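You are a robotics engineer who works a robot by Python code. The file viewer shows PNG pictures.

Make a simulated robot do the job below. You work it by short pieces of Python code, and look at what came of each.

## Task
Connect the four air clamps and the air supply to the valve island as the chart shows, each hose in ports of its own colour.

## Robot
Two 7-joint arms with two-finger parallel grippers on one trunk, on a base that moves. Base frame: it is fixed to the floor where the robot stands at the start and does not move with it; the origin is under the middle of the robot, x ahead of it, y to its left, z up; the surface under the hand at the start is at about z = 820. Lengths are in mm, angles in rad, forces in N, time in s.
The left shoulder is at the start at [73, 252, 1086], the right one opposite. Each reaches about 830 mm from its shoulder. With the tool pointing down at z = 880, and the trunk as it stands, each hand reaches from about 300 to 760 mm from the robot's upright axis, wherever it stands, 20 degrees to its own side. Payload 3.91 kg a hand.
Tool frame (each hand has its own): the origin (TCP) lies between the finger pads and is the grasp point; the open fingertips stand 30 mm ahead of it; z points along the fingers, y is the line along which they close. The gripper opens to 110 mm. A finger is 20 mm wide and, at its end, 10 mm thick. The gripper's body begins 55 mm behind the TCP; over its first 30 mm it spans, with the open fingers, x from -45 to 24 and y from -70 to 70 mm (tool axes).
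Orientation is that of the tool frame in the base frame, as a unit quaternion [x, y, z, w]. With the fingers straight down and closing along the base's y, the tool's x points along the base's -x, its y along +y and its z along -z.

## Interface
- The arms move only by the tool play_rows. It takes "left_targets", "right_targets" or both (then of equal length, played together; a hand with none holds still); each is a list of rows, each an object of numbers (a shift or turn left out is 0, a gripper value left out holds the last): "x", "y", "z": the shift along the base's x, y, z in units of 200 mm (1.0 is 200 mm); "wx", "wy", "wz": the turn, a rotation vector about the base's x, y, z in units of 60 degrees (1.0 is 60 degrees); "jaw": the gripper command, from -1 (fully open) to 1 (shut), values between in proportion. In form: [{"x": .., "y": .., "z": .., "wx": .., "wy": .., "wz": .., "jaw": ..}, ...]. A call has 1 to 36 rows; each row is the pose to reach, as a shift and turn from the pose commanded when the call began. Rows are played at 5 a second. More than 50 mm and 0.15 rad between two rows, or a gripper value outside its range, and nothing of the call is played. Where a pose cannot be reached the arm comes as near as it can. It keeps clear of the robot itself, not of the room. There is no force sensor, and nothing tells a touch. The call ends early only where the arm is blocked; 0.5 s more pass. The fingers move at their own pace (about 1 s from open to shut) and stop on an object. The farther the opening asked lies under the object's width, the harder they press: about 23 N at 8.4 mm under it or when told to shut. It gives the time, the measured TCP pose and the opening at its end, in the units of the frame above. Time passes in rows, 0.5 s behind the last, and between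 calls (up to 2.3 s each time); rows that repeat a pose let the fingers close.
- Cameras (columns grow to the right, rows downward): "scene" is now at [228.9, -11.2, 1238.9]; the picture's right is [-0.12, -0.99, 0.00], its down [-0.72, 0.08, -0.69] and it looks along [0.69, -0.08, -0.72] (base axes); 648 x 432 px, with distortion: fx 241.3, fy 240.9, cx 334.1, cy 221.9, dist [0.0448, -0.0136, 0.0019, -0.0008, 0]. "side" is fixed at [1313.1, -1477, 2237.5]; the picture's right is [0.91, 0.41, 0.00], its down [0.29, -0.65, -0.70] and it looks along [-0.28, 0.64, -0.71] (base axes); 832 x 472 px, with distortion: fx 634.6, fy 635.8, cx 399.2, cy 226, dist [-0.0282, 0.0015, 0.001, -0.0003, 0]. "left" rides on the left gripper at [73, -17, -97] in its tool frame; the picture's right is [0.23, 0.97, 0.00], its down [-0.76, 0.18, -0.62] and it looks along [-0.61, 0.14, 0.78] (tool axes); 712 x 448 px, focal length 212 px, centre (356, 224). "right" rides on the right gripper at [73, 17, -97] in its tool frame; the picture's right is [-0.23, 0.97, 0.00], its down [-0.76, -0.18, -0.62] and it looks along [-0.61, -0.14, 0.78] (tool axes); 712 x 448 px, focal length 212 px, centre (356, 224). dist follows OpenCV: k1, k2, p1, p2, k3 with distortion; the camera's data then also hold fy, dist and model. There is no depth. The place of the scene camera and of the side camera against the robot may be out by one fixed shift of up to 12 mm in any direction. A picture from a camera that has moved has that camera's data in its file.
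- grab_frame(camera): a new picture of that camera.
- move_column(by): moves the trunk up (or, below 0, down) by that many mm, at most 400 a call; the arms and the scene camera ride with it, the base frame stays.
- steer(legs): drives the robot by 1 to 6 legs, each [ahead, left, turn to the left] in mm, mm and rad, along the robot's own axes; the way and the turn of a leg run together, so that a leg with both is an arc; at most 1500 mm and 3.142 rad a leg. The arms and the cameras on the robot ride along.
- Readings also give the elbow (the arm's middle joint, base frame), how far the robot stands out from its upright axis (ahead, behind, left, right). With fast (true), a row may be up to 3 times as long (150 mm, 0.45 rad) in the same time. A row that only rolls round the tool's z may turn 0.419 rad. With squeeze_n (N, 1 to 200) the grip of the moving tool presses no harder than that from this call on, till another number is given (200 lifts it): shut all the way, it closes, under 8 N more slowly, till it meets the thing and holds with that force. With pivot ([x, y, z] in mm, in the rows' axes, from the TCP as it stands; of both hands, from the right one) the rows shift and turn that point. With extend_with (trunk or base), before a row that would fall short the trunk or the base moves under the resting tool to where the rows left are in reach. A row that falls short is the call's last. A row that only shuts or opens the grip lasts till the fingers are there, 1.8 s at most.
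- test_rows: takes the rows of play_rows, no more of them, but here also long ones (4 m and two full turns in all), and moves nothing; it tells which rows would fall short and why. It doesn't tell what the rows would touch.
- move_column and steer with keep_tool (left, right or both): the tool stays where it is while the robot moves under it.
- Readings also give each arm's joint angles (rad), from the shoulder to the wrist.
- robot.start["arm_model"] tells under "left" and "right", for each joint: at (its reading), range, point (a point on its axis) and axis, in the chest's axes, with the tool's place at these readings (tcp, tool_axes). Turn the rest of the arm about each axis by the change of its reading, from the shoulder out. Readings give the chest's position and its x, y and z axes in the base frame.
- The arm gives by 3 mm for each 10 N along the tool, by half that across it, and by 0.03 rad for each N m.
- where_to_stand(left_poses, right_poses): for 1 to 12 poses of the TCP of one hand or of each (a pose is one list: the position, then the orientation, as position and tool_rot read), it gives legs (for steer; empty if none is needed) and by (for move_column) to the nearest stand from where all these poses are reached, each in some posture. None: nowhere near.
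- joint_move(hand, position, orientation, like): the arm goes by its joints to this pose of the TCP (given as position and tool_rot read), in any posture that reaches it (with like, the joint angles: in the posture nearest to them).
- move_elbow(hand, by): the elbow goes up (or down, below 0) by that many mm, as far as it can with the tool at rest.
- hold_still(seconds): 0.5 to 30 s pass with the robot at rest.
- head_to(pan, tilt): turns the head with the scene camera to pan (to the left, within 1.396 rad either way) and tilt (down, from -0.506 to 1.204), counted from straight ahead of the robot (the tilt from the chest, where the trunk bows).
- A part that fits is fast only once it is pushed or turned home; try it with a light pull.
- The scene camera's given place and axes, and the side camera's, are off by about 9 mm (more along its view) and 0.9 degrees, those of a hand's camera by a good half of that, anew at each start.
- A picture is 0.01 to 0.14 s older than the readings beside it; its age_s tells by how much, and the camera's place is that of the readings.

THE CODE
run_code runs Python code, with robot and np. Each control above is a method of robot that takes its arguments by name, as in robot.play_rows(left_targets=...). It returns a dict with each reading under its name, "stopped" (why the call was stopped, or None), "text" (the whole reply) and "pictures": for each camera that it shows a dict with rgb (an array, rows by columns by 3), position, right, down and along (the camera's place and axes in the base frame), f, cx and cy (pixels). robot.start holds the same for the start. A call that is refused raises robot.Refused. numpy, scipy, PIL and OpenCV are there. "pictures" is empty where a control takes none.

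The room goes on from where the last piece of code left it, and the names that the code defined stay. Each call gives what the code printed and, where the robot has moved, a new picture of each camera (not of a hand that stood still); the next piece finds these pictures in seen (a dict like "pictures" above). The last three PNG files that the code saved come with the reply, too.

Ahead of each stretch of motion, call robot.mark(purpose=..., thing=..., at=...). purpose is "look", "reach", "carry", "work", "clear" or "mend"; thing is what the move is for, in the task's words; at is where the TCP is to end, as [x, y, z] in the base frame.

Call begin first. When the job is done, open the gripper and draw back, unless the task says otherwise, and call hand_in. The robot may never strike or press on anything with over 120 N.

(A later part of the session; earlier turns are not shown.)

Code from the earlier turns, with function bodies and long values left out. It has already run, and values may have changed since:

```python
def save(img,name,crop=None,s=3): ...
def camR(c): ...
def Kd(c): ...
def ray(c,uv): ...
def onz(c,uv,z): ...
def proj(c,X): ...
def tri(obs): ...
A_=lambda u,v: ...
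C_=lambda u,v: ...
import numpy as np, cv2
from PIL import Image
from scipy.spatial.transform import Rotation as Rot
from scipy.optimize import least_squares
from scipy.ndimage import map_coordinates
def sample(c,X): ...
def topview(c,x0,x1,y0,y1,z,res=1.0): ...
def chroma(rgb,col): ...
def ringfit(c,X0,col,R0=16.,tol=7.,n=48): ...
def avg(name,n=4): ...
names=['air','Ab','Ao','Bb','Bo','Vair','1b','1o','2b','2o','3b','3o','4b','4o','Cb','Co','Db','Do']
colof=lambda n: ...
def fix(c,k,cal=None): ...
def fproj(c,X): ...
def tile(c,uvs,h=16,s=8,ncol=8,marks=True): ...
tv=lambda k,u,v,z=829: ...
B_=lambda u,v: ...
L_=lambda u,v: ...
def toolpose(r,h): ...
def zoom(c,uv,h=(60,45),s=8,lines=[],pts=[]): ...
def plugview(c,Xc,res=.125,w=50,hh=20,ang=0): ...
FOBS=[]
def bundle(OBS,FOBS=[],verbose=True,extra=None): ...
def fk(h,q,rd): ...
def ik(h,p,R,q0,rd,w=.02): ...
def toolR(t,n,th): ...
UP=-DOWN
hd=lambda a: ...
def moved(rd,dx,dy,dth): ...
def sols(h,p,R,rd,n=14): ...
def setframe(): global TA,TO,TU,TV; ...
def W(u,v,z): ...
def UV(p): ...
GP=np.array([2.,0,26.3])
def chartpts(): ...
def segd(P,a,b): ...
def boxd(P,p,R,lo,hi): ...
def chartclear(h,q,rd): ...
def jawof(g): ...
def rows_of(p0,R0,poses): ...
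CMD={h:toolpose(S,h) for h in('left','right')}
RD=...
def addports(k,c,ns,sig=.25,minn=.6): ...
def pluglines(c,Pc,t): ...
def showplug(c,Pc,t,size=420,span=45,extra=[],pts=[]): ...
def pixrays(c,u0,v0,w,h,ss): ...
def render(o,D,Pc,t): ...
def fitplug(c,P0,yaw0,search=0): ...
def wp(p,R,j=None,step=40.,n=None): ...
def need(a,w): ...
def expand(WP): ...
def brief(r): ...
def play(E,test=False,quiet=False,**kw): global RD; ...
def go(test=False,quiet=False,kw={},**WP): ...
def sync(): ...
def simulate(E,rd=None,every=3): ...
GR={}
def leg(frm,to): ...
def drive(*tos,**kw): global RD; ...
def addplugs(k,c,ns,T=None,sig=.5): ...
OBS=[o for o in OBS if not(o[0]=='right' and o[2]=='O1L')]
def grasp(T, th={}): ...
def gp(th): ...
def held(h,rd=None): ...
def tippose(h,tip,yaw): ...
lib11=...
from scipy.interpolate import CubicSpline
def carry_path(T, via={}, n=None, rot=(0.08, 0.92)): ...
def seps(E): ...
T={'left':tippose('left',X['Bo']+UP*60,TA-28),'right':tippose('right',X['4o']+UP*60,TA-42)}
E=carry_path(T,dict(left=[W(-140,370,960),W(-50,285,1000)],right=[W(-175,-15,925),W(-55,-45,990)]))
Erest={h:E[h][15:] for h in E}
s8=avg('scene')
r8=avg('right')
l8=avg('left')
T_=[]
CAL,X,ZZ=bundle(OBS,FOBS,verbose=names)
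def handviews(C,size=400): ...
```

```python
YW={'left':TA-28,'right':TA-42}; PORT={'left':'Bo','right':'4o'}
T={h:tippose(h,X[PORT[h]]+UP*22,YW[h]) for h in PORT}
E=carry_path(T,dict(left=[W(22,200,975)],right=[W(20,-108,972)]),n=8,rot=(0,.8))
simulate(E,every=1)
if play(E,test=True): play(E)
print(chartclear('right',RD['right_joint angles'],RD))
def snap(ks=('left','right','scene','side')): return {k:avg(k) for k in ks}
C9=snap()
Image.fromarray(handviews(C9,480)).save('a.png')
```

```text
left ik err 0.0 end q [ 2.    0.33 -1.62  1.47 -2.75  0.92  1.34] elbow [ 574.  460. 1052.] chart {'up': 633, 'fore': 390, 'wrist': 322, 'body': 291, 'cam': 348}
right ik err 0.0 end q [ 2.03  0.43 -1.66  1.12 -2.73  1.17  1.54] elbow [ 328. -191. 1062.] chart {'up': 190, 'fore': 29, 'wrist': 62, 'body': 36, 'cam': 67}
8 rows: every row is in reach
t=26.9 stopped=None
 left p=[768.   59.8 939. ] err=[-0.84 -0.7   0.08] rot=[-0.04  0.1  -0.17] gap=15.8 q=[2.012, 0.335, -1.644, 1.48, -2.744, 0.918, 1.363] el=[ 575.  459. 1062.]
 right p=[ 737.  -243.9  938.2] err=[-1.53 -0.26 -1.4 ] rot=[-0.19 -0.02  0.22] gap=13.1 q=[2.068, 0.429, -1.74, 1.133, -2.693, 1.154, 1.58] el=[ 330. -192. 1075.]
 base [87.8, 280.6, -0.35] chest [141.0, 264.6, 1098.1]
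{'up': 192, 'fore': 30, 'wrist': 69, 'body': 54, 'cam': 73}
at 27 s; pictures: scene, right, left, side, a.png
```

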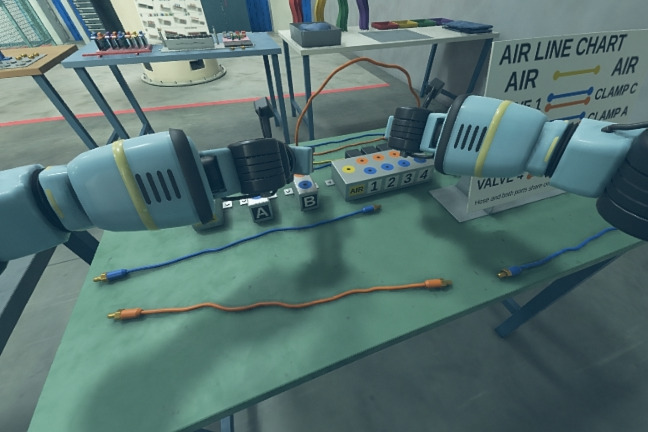

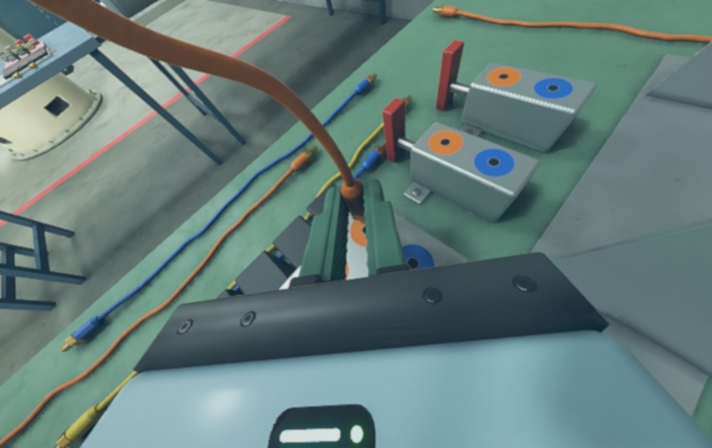

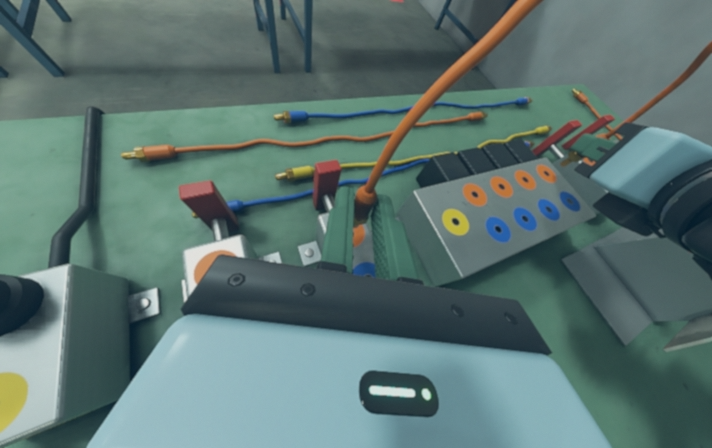

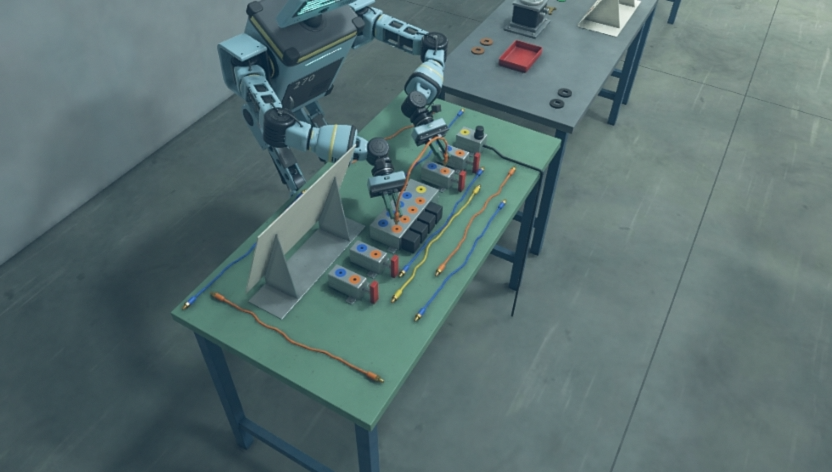

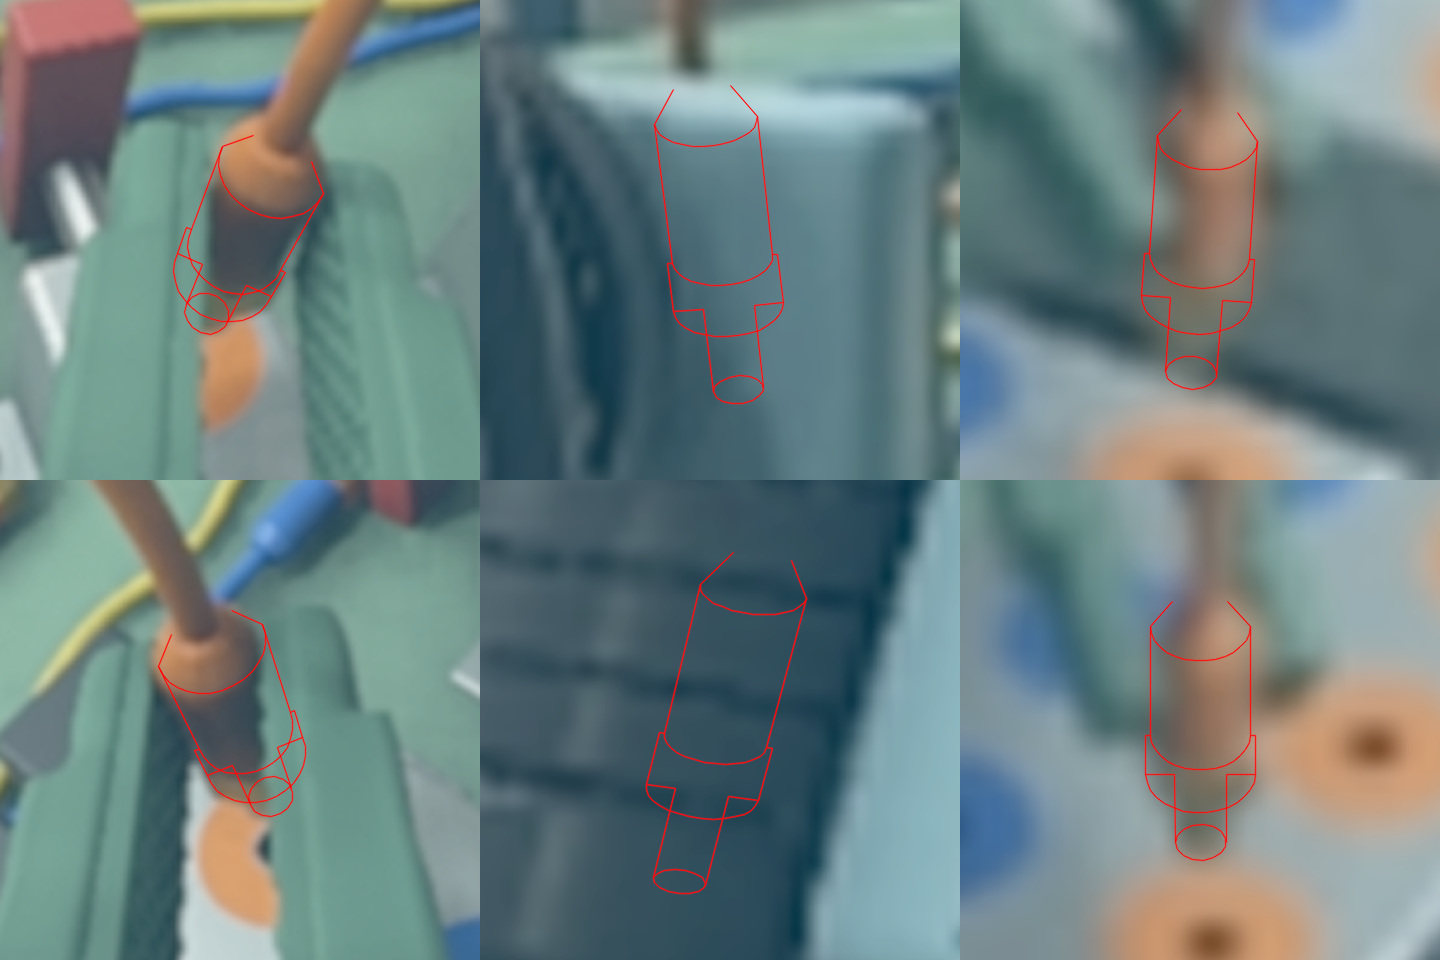

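```python
addports('right',C9['right'],['Cb','Co','Db','Do'],minn=.8); addports('left',C9['left'],['Vair','1b','1o','2b','2o','3b','3o','4o'],minn=.8)
CAL,X,ZZ=bundle(OBS,FOBS,verbose=['Bo','4o']); setframe()
def tiperr(h): 
    Pc,t=held(h); return Pc+33*t-X[PORT[h]]
def totip(dz,hs=None,step=40,corr=True,n=None):
    WP={}
    for h in hs or PORT:
        e=tiperr(h); d=np.array([-e[0]*corr,-e[1]*corr,dz-e[2]])
        WP[h]=[wp(CMD[h][0]+d,CMD[h][1],None,step,n)]
    return WP
print({h:tiperr(h) for h in PORT})
robot.mark(purpose='work',thing='orange hose into valve 4 and clamp B',at=(CMD['right'][0]-UP*36).round(1).tolist())
go(**totip(2.5,step=10))
print({h:tiperr(h) for h in PORT})
def portviews(C,size=480):
    rows=[]
    for h in PORT:
        ex=[[X[PORT[h]]+r*hd(a) for a in range(0,361,10)] for r in(4,15.6)]
        Pc,t=held(h); rows.append(np.hstack([showplug(fix(C[k],k),Pc,t,size,35,ex) for k in (h,'side','scene') if k in C]))
    im=np.vstack(rows); return (255*(im/255.)**.7).astype(np.uint8)
C=snap(('left','right','side')); Image.fromarray(portviews(C,600)).save('a.png')
```

```text
right Cb [-0.17  0.86] 15.77 1.0 0.03
  right Co [0.02 1.04] 15.83 1.0 0.04
  right Db [-0.01  1.7 ] 15.66 1.0 0.03
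  right Do [-0.09  1.7 ] 15.75 1.0 0.03
  left Vair [ 1.42 -1.32] 15.86 1.0 0.03
  left 1b [ 1.43 -1.34] 15.75 1.0 0.04
  left 1o [ 1.59 -1.39] 15.86 1.0 0.03
  left 2b [ 1.5  -1.33] 15.69 1.0 0.05
  left 2o [ 1.65 -1.47] 15.86 1.0 0.06
  left 3b [ 1.6  -1.52] 15.52 1.0 0.07
  left 3o [ 1.69 -1.38] 15.8 1.0 0.07
  left 4o [ 1.9  -1.37] 15.63 1.0 0.17
cost 57.7 576 z [874.91 828.15 820.53] [0.45 0.64 0.87]
scene [-3.34 14.75 22.42] [0.23, -0.07, -0.2] [1.04 1.2  0.63]
side [-3.    4.81  6.81] [0.35, -0.17, -0.26] [4.33 4.37 3.73]
left [-4.77 -4.08 -9.45] [0.14, -0.05, -0.23] [0.37 0.4  0.36]
right [ 0.99 -1.76  3.15] [-0.12, -0.39, 0.22] [0.36 0.42 0.43]
4o [ 754.73 -261.56  874.84] [0.41 0.49 0.48]
Bo [788.79  47.08 874.9 ] [0.51 0.32 0.48]
{'left': array([-1.16, -0.84, 22.06]), 'right': array([-1.62, -0.42, 20.7 ])}
t=27.9 stopped=None
 left p=[769.   60.1 920.6] err=[-0.99 -1.24  1.24] rot=[-0.04  0.1  -0.17] gap=15.8 q=[1.976, 0.33, -1.646, 1.459, -2.784, 0.901, 1.375] el=[ 576.  459. 1046.]
 right p=[ 740.  -242.6  920.3] err=[-0.15  0.62 -1.1 ] rot=[-0.09  0.05  0.11] gap=13.1 q=[2.037, 0.415, -1.744, 1.105, -2.717, 1.138, 1.602] el=[ 332. -188. 1062.]
 base [87.8, 280.7, -0.35] chest [141.1, 264.6, 1098.1]
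{'left': array([-0.16, -0.54,  3.66]), 'right': array([1.3 , 0.92, 2.75])}
at 28 s; pictures: scene, right, left, side, a.png
```

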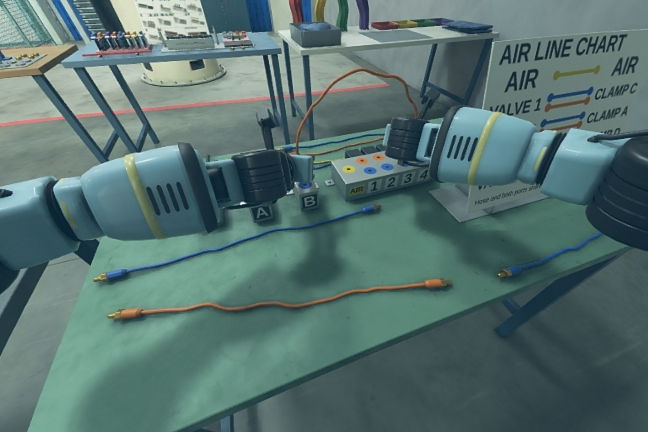

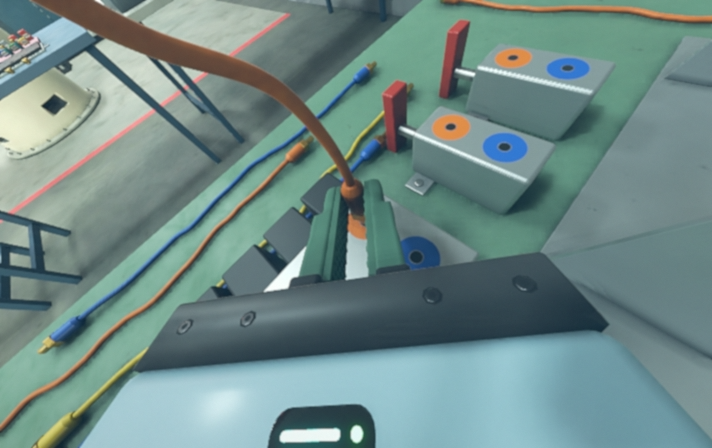

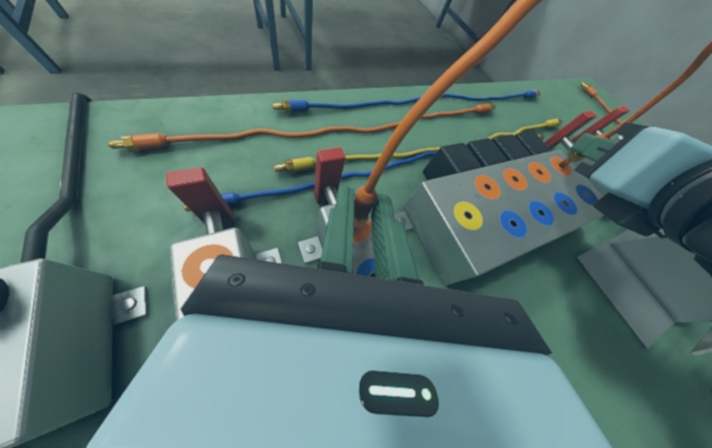

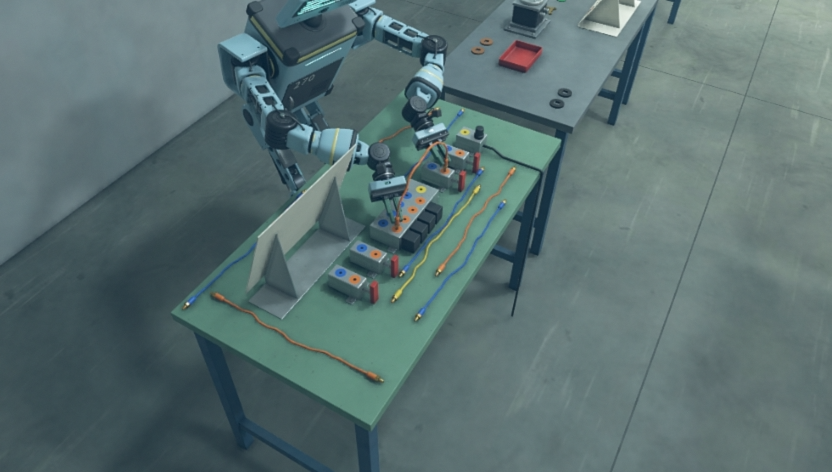

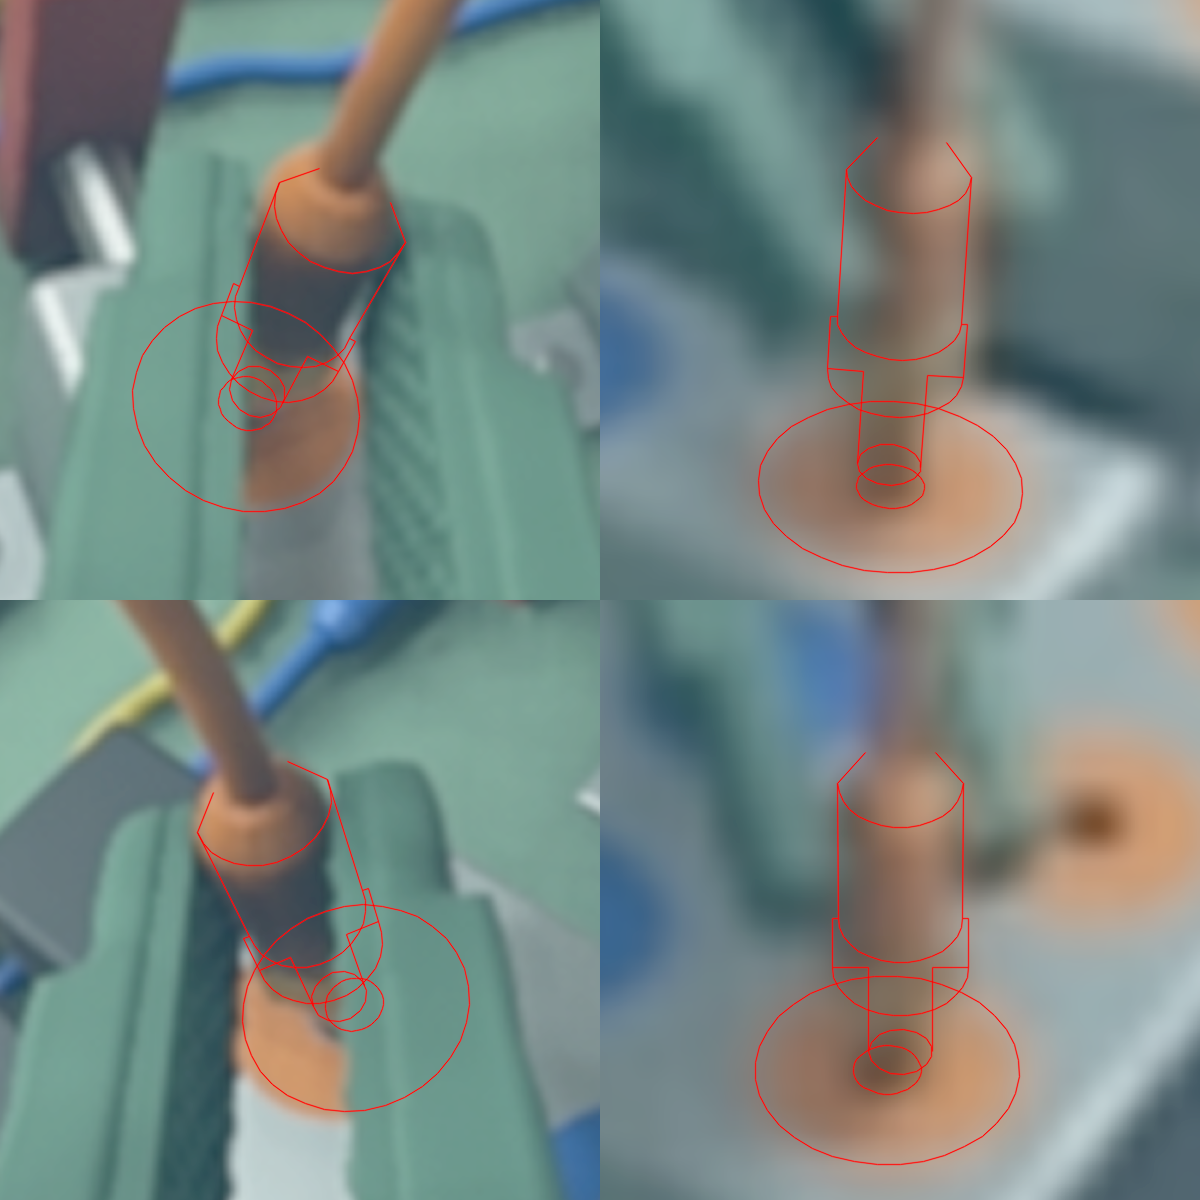

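```python
lib12=r'''
def ringedges(cf,n,R=15.65,w=4.5,na=48):
    Xc=X[n]; an=np.linspace(0,2*np.pi,na,endpoint=False); D=np.stack([np.cos(an),np.sin(an),0*an],1)
    rs=np.arange(R-w,R+w+.01,.25); G=Xc+D[:,None,:]*rs[None,:,None]
    if ((G.reshape(-1,3)-cf['position'])@cf['along']).min()<15: return np.zeros((0,2))
    uv=fproj(cf,G.reshape(-1,3)).reshape(na,-1,2); Hh,Ww=cf['rgb'].shape[:2]
    s=np.stack([map_coordinates(cf['rgb'][...,k].astype(float),[uv[...,1],uv[...,0]],order=1) for k in range(3)],-1); f=chroma(s,colof(n)); out=[]
    for i in range(na):
        if uv[i].min()<2 or uv[i,:,0].max()>Ww-3 or uv[i,:,1].max()>Hh-3: continue
        a=f[i,:5].mean(); b=f[i,-5:].mean(); o=s[i,-5:].mean(0); ii=s[i,:5].mean(0)
        if a-b<35 or a<25 or abs(b)>30 or o.min()<70: continue
        if (o[1]-o[0])/o.sum()>.045: continue   # green finger or table
        if colof(n)=='y' and abs(ii[0]-ii[1])>25: continue
        if colof(n)=='o' and ii[0]-ii[1]<15: continue
        m=(a+b)/2; js=np.where(f[i]<m)[0]
        if not len(js) or js[0]<3: continue
        j=js[0]; fr=(f[i,j-1]-m)/(f[i,j-1]-f[i,j]); out.append(uv[i,j-1]+fr*(uv[i,j]-uv[i,j-1]))
    return np.array(out).reshape(-1,2)
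def locate(h,c,rd=None,verbose=True):
    p,R=toolpose(rd or RD,h); cf0=fix(c,h)
    def cam(x):
        Q=Rot.from_rotvec(x[3:]).as_matrix(); d=dict(cf0); d['position']=p+x[:3]+Q@(cf0['position']-p)
        for k in('right','down','along'): d[k]=Q@cf0[k]
        return d
    x=np.zeros(6)
    for it in range(2):
        Ed={n:ringedges(cam(x),n) for n in names if np.linalg.norm(X[n]-p)<330}; Ed={n:e for n,e in Ed.items() if len(e)>=8}
        if not Ed: print(h,'no rings'); return p,R,cf0
        Nn={n:np.c_[(e-[c['cx'],c['cy']])/c['f'],np.ones(len(e))] for n,e in Ed.items()}
        def f(x):
            d=cam(x); r=[]
            for n,e in Nn.items():
                v=e@camR(d).T; q=d['position']+v*((X[n][2]-d['position'][2])/v[:,2])[:,None]
                dist=np.linalg.norm(X[n]-d['position'])
                r.append((np.linalg.norm(q[:,:2]-X[n][:2],axis=1)-15.65)/(.7*dist/150))
            return np.r_[np.concatenate(r),x[:3]/.8,x[3:]/.003]
        o=least_squares(f,x,loss='soft_l1'); x=o.x
    sd=np.sqrt(np.diag(np.linalg.inv(o.jac.T@o.jac)))
    if verbose: print(h,'rings',{n:len(e) for n,e in Ed.items()},'d',x[:3],'+-',sd[:3],'deg',np.degrees(x[3:]),'res',round(float(np.median(abs(o.fun))),2))
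    return p+x[:3],Rot.from_rotvec(x[3:]).as_matrix()@R,cam(x)
'''
open('lib12.py','w').write(lib12); exec(lib12)
for h in PORT:
    p,R,cf=locate(h,C[h]); print(' true-cmd',p-CMD[h][0],' tip',p+R@(GR[h][0]+33*GR[h][1])-X[PORT[h]])
r9={'left_position':[768,59.8,939.],'right_position':[737,-243.9,938.2],'left_tool_rot':RD['left_tool_rot'],'right_tool_rot':RD['right_tool_rot']}
for h in PORT: locate(h,C9[h],r9)
r8_={'left_position':[702.8,172.8,1017.5],'right_position':[662.8,-152.3,1009.6],'left_tool_rot':RD['left_tool_rot'],'right_tool_rot':RD['right_tool_rot']}
locate('left',l8,r8_);locate('right',r8,r8_)
lf=fix(C['left'],'left')
Image.fromarray(showplug(lf,*held('right'),800,35,[[X['4o']+r*hd(a) for a in range(0,361,10)] for r in(4,15.6)])).save('a.png')
```

```text
left rings {'Ao': 28, 'Vair': 9, '1o': 38, '2o': 38, '3o': 43, '4o': 36} d [-0.59 -0.24 -0.67] +- [0.26 0.23 0.28] deg [ 0.01  0.04 -0.07] res 0.09
 true-cmd [-1.59 -1.49  0.57]  tip [-0.8  -0.8   2.97]
right rings {'Co': 17, 'Do': 20} d [-0.54 -0.74  0.37] +- [0.58 0.7  0.72] deg [-0.08  0.04 -0.03] res 0.18
 true-cmd [-0.69 -0.13 -0.73]  tip [0.71 0.11 3.14]
left rings {'air': 15, 'Ao': 16, 'Vair': 11, '1o': 41, '2o': 41, '3o': 45, '4o': 42} d [-0.9   0.64 -0.2 ] +- [0.3  0.29 0.2 ] deg [ 0.    0.06 -0.02] res 0.08
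right rings {'4o': 10, 'Co': 23, 'Do': 21} d [-0.12 -0.6  -0.04] +- [0.43 0.34 0.54] deg [-0.05  0.03  0.02] res 0.11
left rings {'air': 48, 'Ab': 12, 'Ao': 48, 'Bb': 30, 'Bo': 34, 'Vair': 33} d [0.06 0.05 0.04] +- [0.41 0.41 0.4 ] deg [ 0.04 -0.02  0.03] res 0.11
right rings {'Bb': 48, 'Bo': 48, 'Vair': 48, '1b': 48, '1o': 48, '2b': 32, '2o': 48, '3o': 37, '4o': 48, 'Co': 48} d [ 0.07 -0.55 -0.4 ] +- [0.35 0.27 0.3 ] deg [ 0.09 -0.01  0.02] res 0.07
at 28 s; pictures: a.png
```

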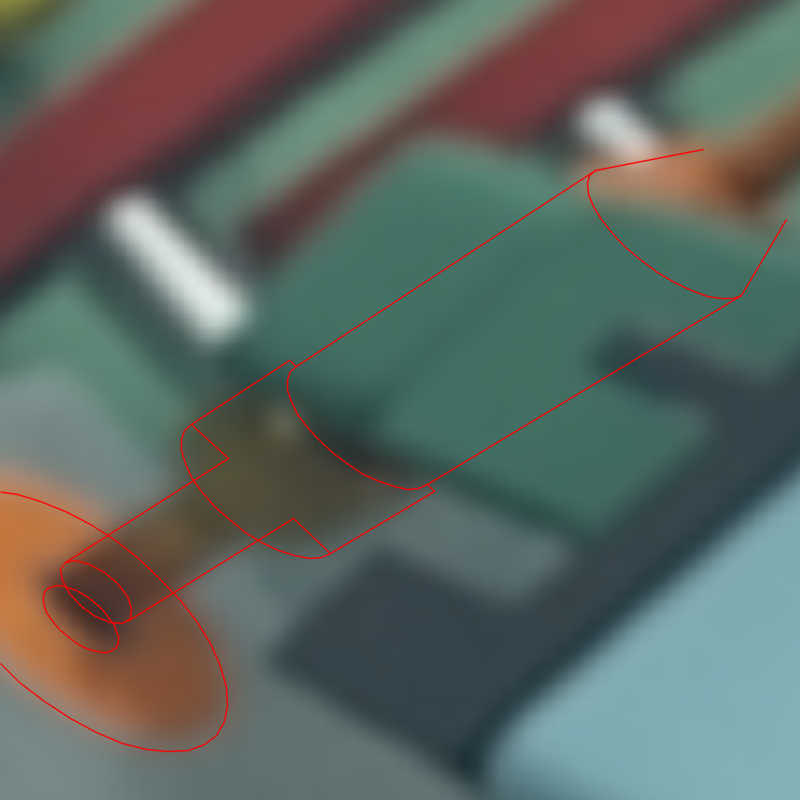

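```python
def shift(h,d,j=None,step=40,n=None): return wp(CMD[h][0]+np.array(d,float),CMD[h][1],j,step,n)
go(left=[shift('left',[.8,.6,-1]),shift('left',[.8,.6,-10],n=3)],right=[shift('right',[-.6,-.1,-1]),shift('right',[-.6,-.1,-10],n=3)])
def check(size=450):
    global C
    C=snap(('left','right','side')); rows=[]
    for h in PORT:
        p,R,cf=locate(h,C[h],verbose=False); Pc=p+R@GR[h][0]; t=R@GR[h][1]
        print(h,'true-cmd',p-CMD[h][0],' tip',Pc+33*t-X[PORT[h]],'gap',RD[h+'_finger_gap'])
        ex=[[X[PORT[h]]+r*hd(a) for a in range(0,361,10)] for r in(4,15.6)]; o='left' if h=='right' else 'right'
        rows.append(np.hstack([showplug(k,Pc,t,size,35,ex) for k in(cf,fix(C[o],o),fix(C['side'],'side'))]))
    Image.fromarray((255*(np.vstack(rows)/255.)**.7).astype(np.uint8)).save('a.png')
check()
```

```text
t=29.3 stopped=None
 left p=[771.4  61.  912.3] err=[ 0.61 -0.94  2.94] rot=[-0.48 -0.13 -0.23] gap=15.8 q=[1.957, 0.33, -1.644, 1.449, -2.813, 0.885, 1.388] el=[ 575.  457. 1040.]
 right p=[ 738.5 -243.5  912.2] err=[-1.05 -0.18  0.8 ] rot=[-0.2  -0.29  0.29] gap=13.1 q=[2.068, 0.403, -1.838, 1.1, -2.684, 1.112, 1.663] el=[ 334. -184. 1071.]
 base [87.8, 280.6, -0.35] chest [140.7, 264.8, 1097.5]
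left true-cmd [-0.71  0.27  2.92]  tip [ 1.08  1.2  -4.47] gap 15.8
right true-cmd [-1.71  0.01  0.71]  tip [-0.6   0.11 -5.3 ] gap 13.1
at 29 s; pictures: scene, right, left, side, a.png
```

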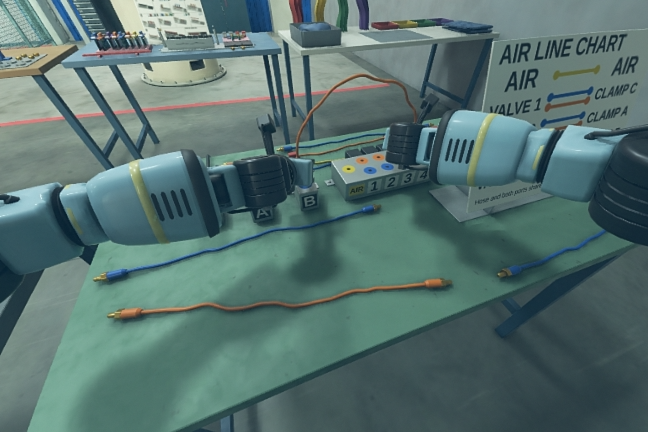

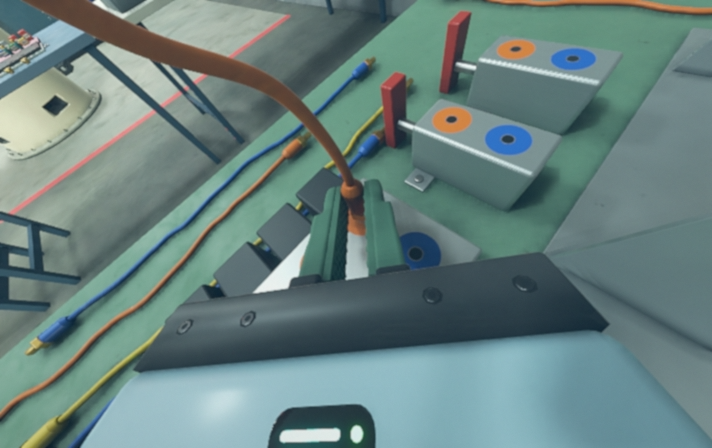

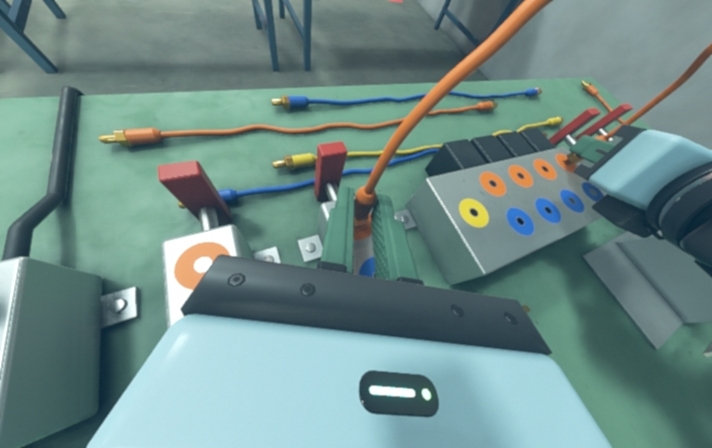

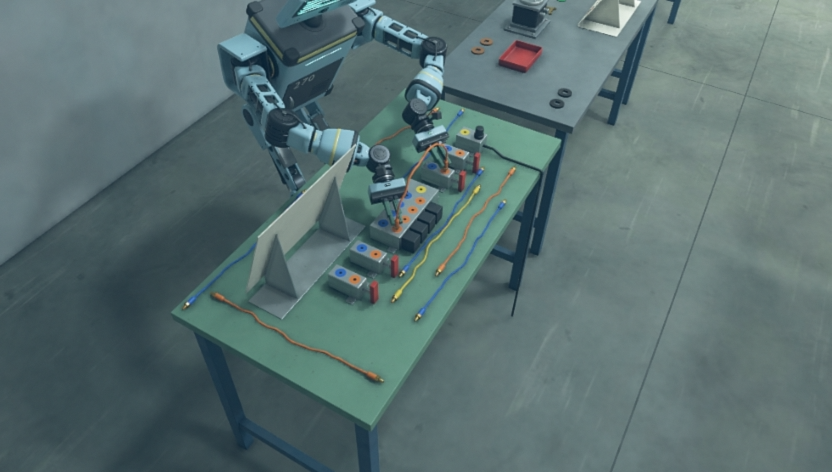

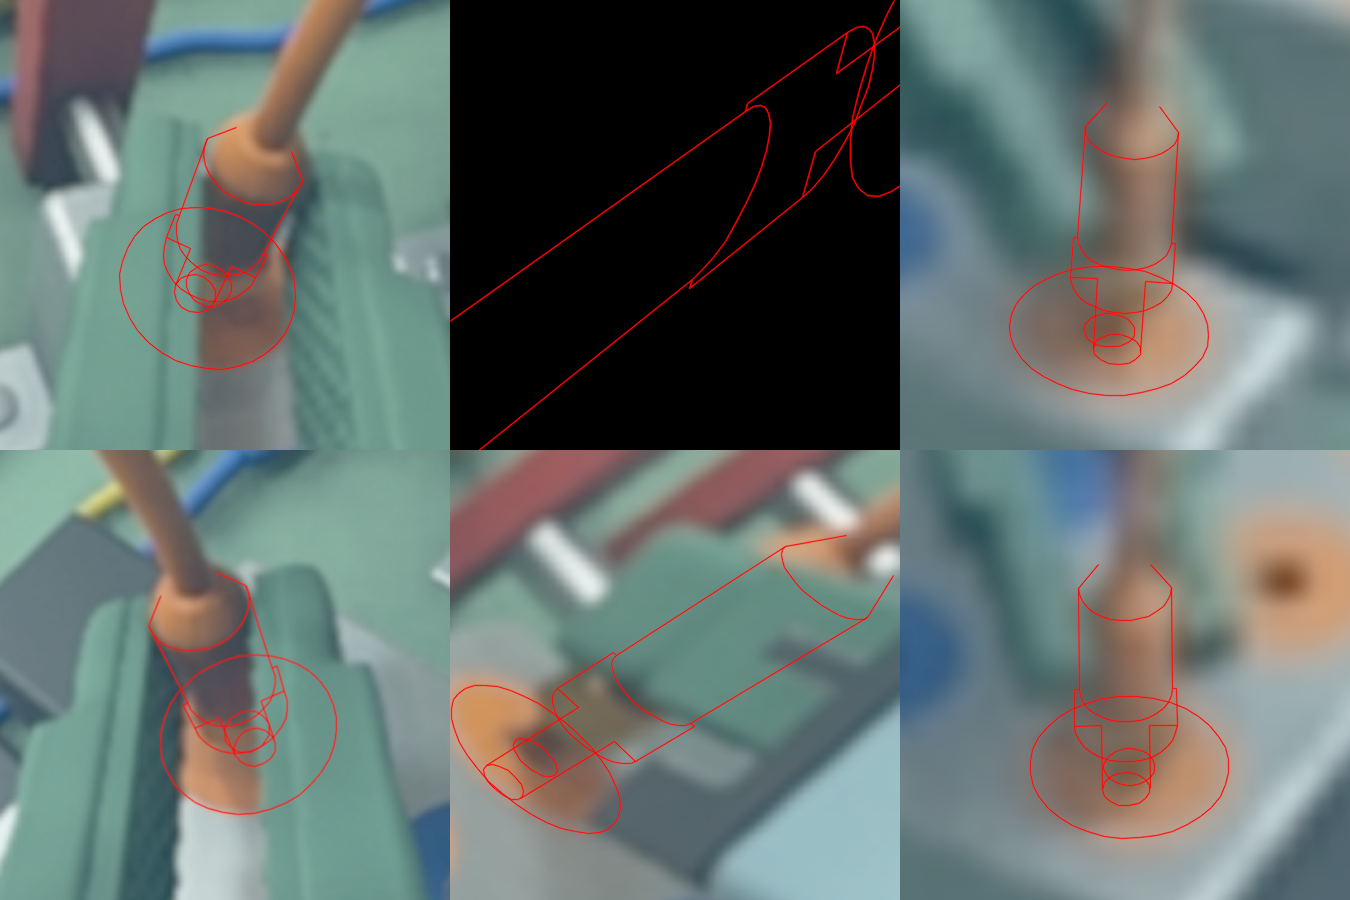

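```python
go(left=[shift('left',[-.5,-.5,-11],n=4)],right=[shift('right',[.3,0,-11],n=4)])
check()
```

```text
t=30.4 stopped=None
 left p=[769.5  61.5 906.7] err=[-0.79  0.06  8.34] rot=[-0.69 -0.93 -0.08] gap=15.8 q=[1.936, 0.326, -1.641, 1.442, -2.85, 0.88, 1.401] el=[ 571.  458. 1031.]
 right p=[ 738.2 -243.4  909.1] err=[-1.65 -0.08  8.7 ] rot=[-0.95 -0.86  0.15] gap=13.1 q=[2.054, 0.396, -1.84, 1.091, -2.712, 1.11, 1.684] el=[ 335. -183. 1061.]
 base [87.8, 280.6, -0.35] chest [140.0, 263.3, 1099.3]
left true-cmd [-0.77 -0.05  6.94]  tip [  1.12   0.28 -11.12] gap 15.8
right true-cmd [-2.16 -0.73  9.36]  tip [-0.37 -1.27 -7.22] gap 13.1
at 30 s; pictures: scene, right, left, side, a.png
```

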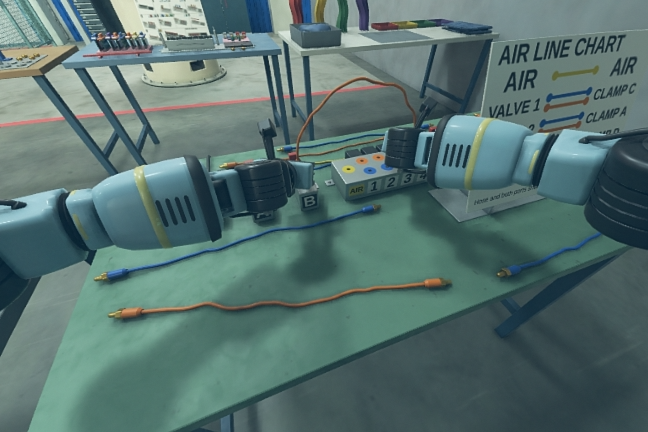

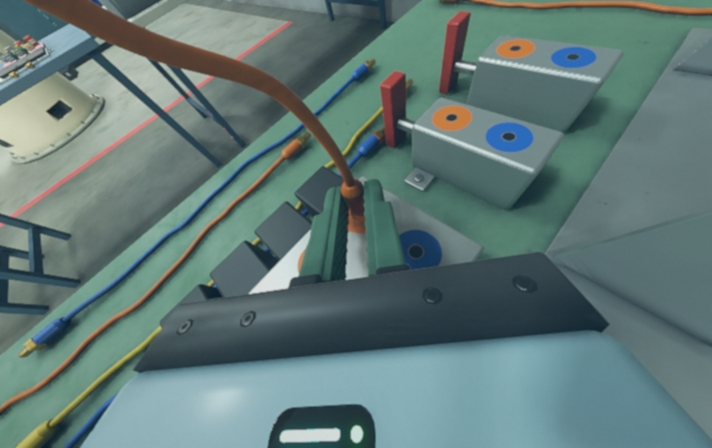

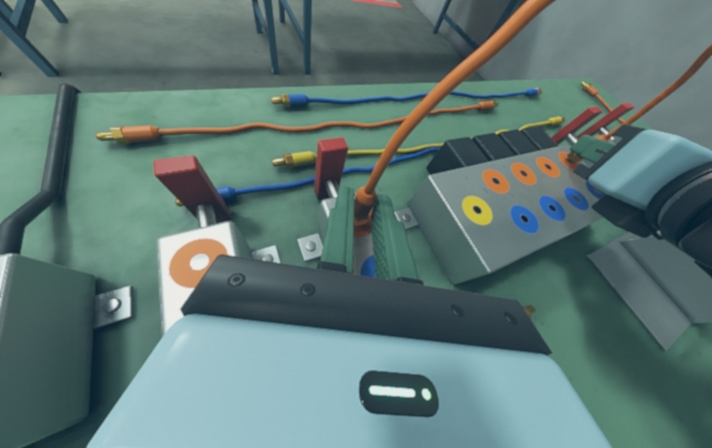

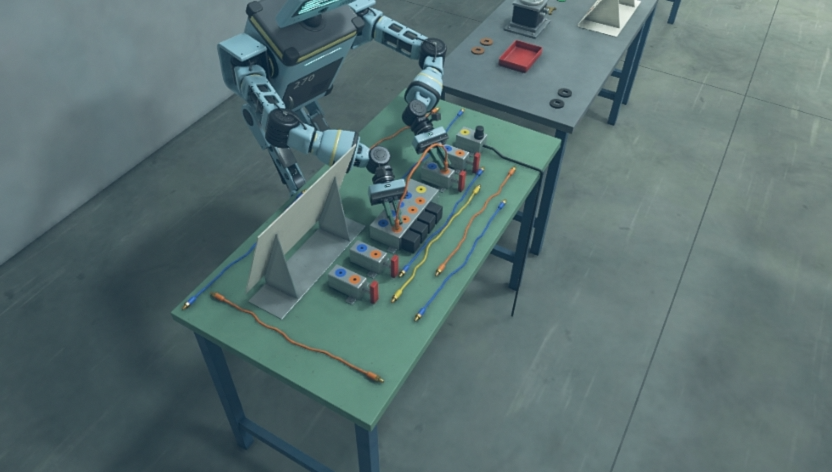

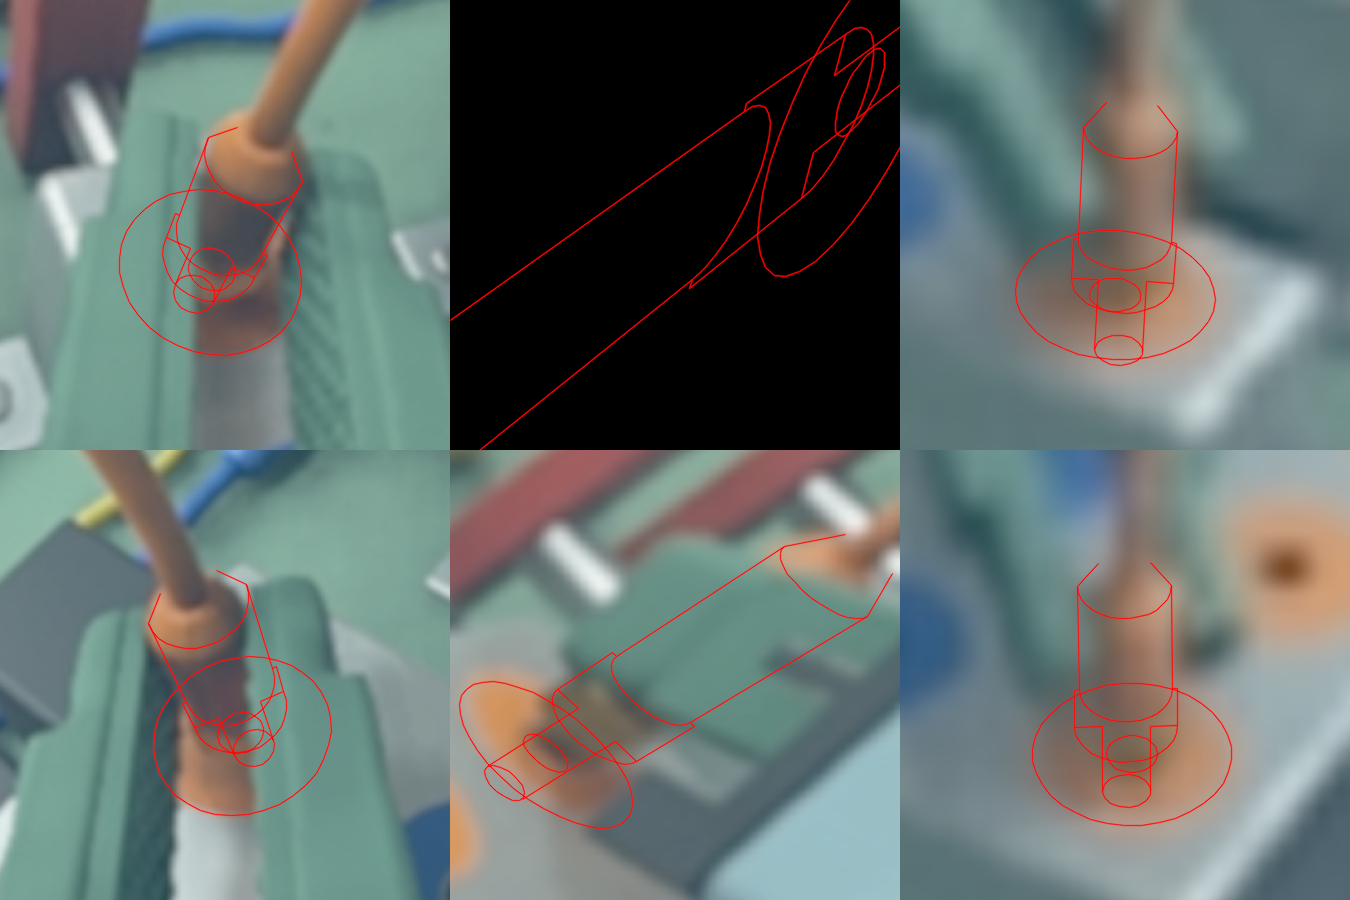

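```python
Cpress=C
for h in PORT: print(h,fk(h,RD[h+'_joint angles'],RD)[0]-CMD[h][0])
go(left=[shift('left',[0,0,9],n=3)],right=[shift('right',[0,0,12.5],n=3)])
for h in PORT: print(h,fk(h,RD[h+'_joint angles'],RD)[0]-CMD[h][0])
check()
def rawz(c,k,Xp,span=25,size=600):
    cf=fix(c,k); hp=span*cf['f']/((Xp-cf['position'])@cf['along']); return cv2.resize(zoom(cf,fproj(cf,Xp)[0],(hp,hp),size/2/hp),(size,size))
gam=lambda im,g=.6:(255*(im/255.)**g).astype(np.uint8)
Image.fromarray(gam(np.hstack([rawz(c['left'],'left',X['4o']+UP*8,30,700) for c in(Cpress,C)]))).save('b.png')
```

```text
left [-1.13 -1.37  9.55]
right [-0.99  0.75  7.89]
t=31.4 stopped=None
 left p=[769.1  60.8 907.5] err=[-1.19 -0.64  0.14] rot=[-0.09  0.28 -0.22] gap=15.8 q=[1.96, 0.328, -1.656, 1.449, -2.806, 0.885, 1.395] el=[ 573.  459. 1038.]
 right p=[ 739.2 -244.8  908. ] err=[-0.65 -1.48 -4.9 ] rot=[0.42 0.72 0.23] gap=13.1 q=[2.063, 0.401, -1.827, 1.093, -2.669, 1.108, 1.644] el=[ 334. -185. 1064.]
 base [87.8, 280.7, -0.35] chest [143.0, 263.5, 1098.3]
left [0.15 0.26 0.63]
right [ 0.93  1.67 -5.31]
left true-cmd [-2.29  0.36 -0.54]  tip [ -1.29   1.13 -10.18] gap 15.8
right true-cmd [-0.7  -1.91 -4.14]  tip [-0.03 -1.39 -9.1 ] gap 13.1
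at 31 s; pictures: scene, side, a.png, b.png
```

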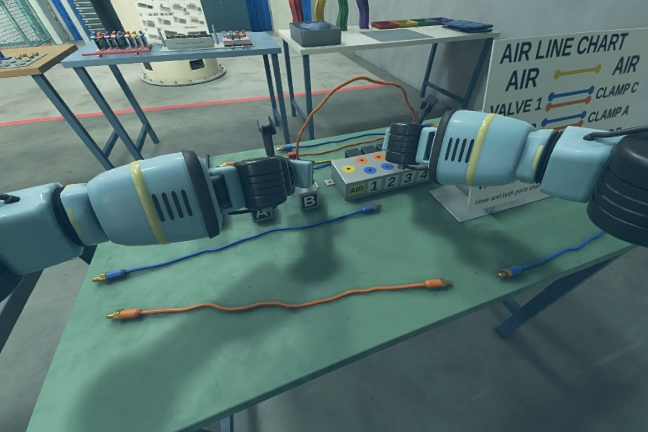

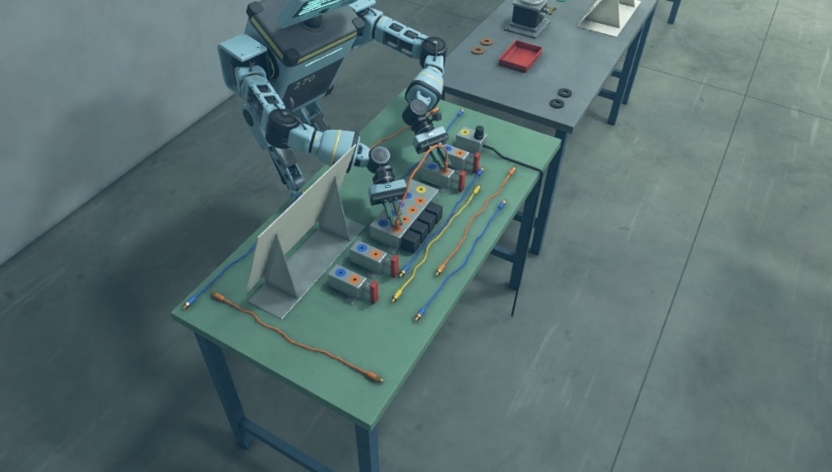

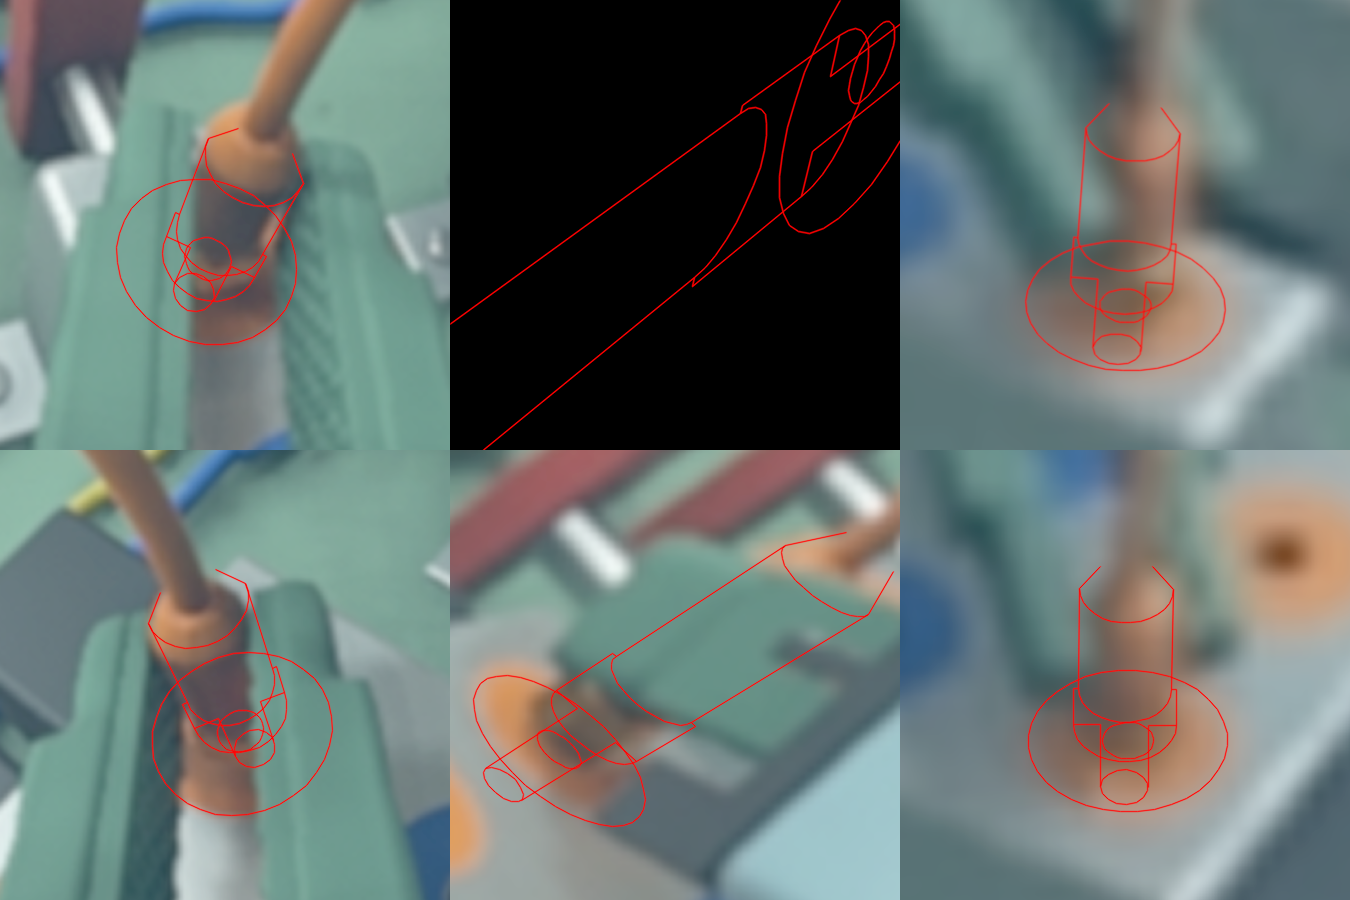

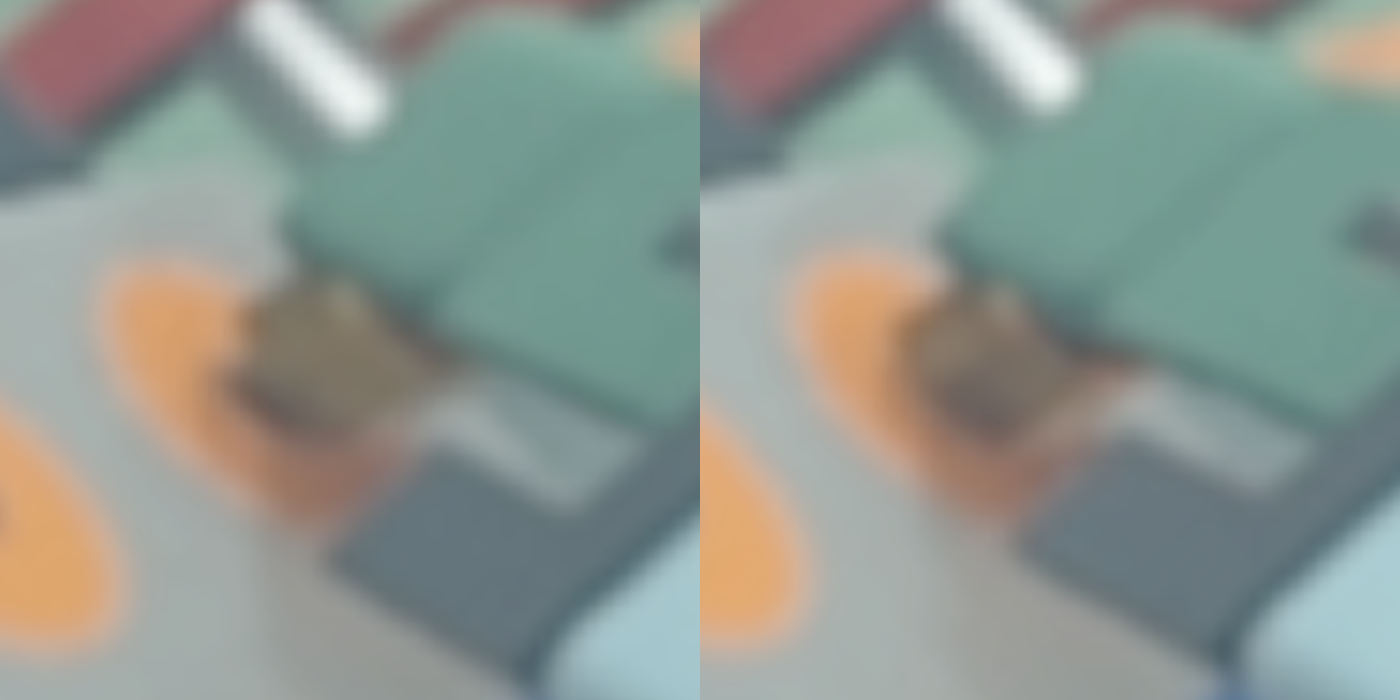

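```python
Cpull=C
go(left=[shift('left',[0,0,4.5],n=2)],right=[shift('right',[0,0,-4],n=2)])
check()
Image.fromarray(gam(np.hstack([rawz(c['side'],'side',X['Bo']+UP*15,35,450) for c in(Cpress,Cpull,C)]))).save('b.png')
```

```text
t=32.1 stopped=None
 left p=[770.6  60.4 910.1] err=[ 0.31 -1.04 -1.76] rot=[ 0.    0.25 -0.16] gap=15.8 q=[1.963, 0.33, -1.655, 1.45, -2.798, 0.887, 1.389] el=[ 573.  460. 1042.]
 right p=[ 737.9 -244.   907.4] err=[-1.95 -0.68 -1.5 ] rot=[0.37 0.46 0.15] gap=13.1 q=[2.061, 0.403, -1.827, 1.094, -2.676, 1.11, 1.649] el=[ 334. -185. 1064.]
 base [87.8, 280.7, -0.35] chest [142.9, 263.6, 1098.6]
left true-cmd [-0.62 -2.01 -2.4 ]  tip [ 0.36 -1.25 -7.54] gap 15.8
right true-cmd [-2.26 -0.76 -1.36]  tip [ -1.44  -0.27 -10.25] gap 13.1
at 32 s; pictures: scene, side, a.png, b.png
```

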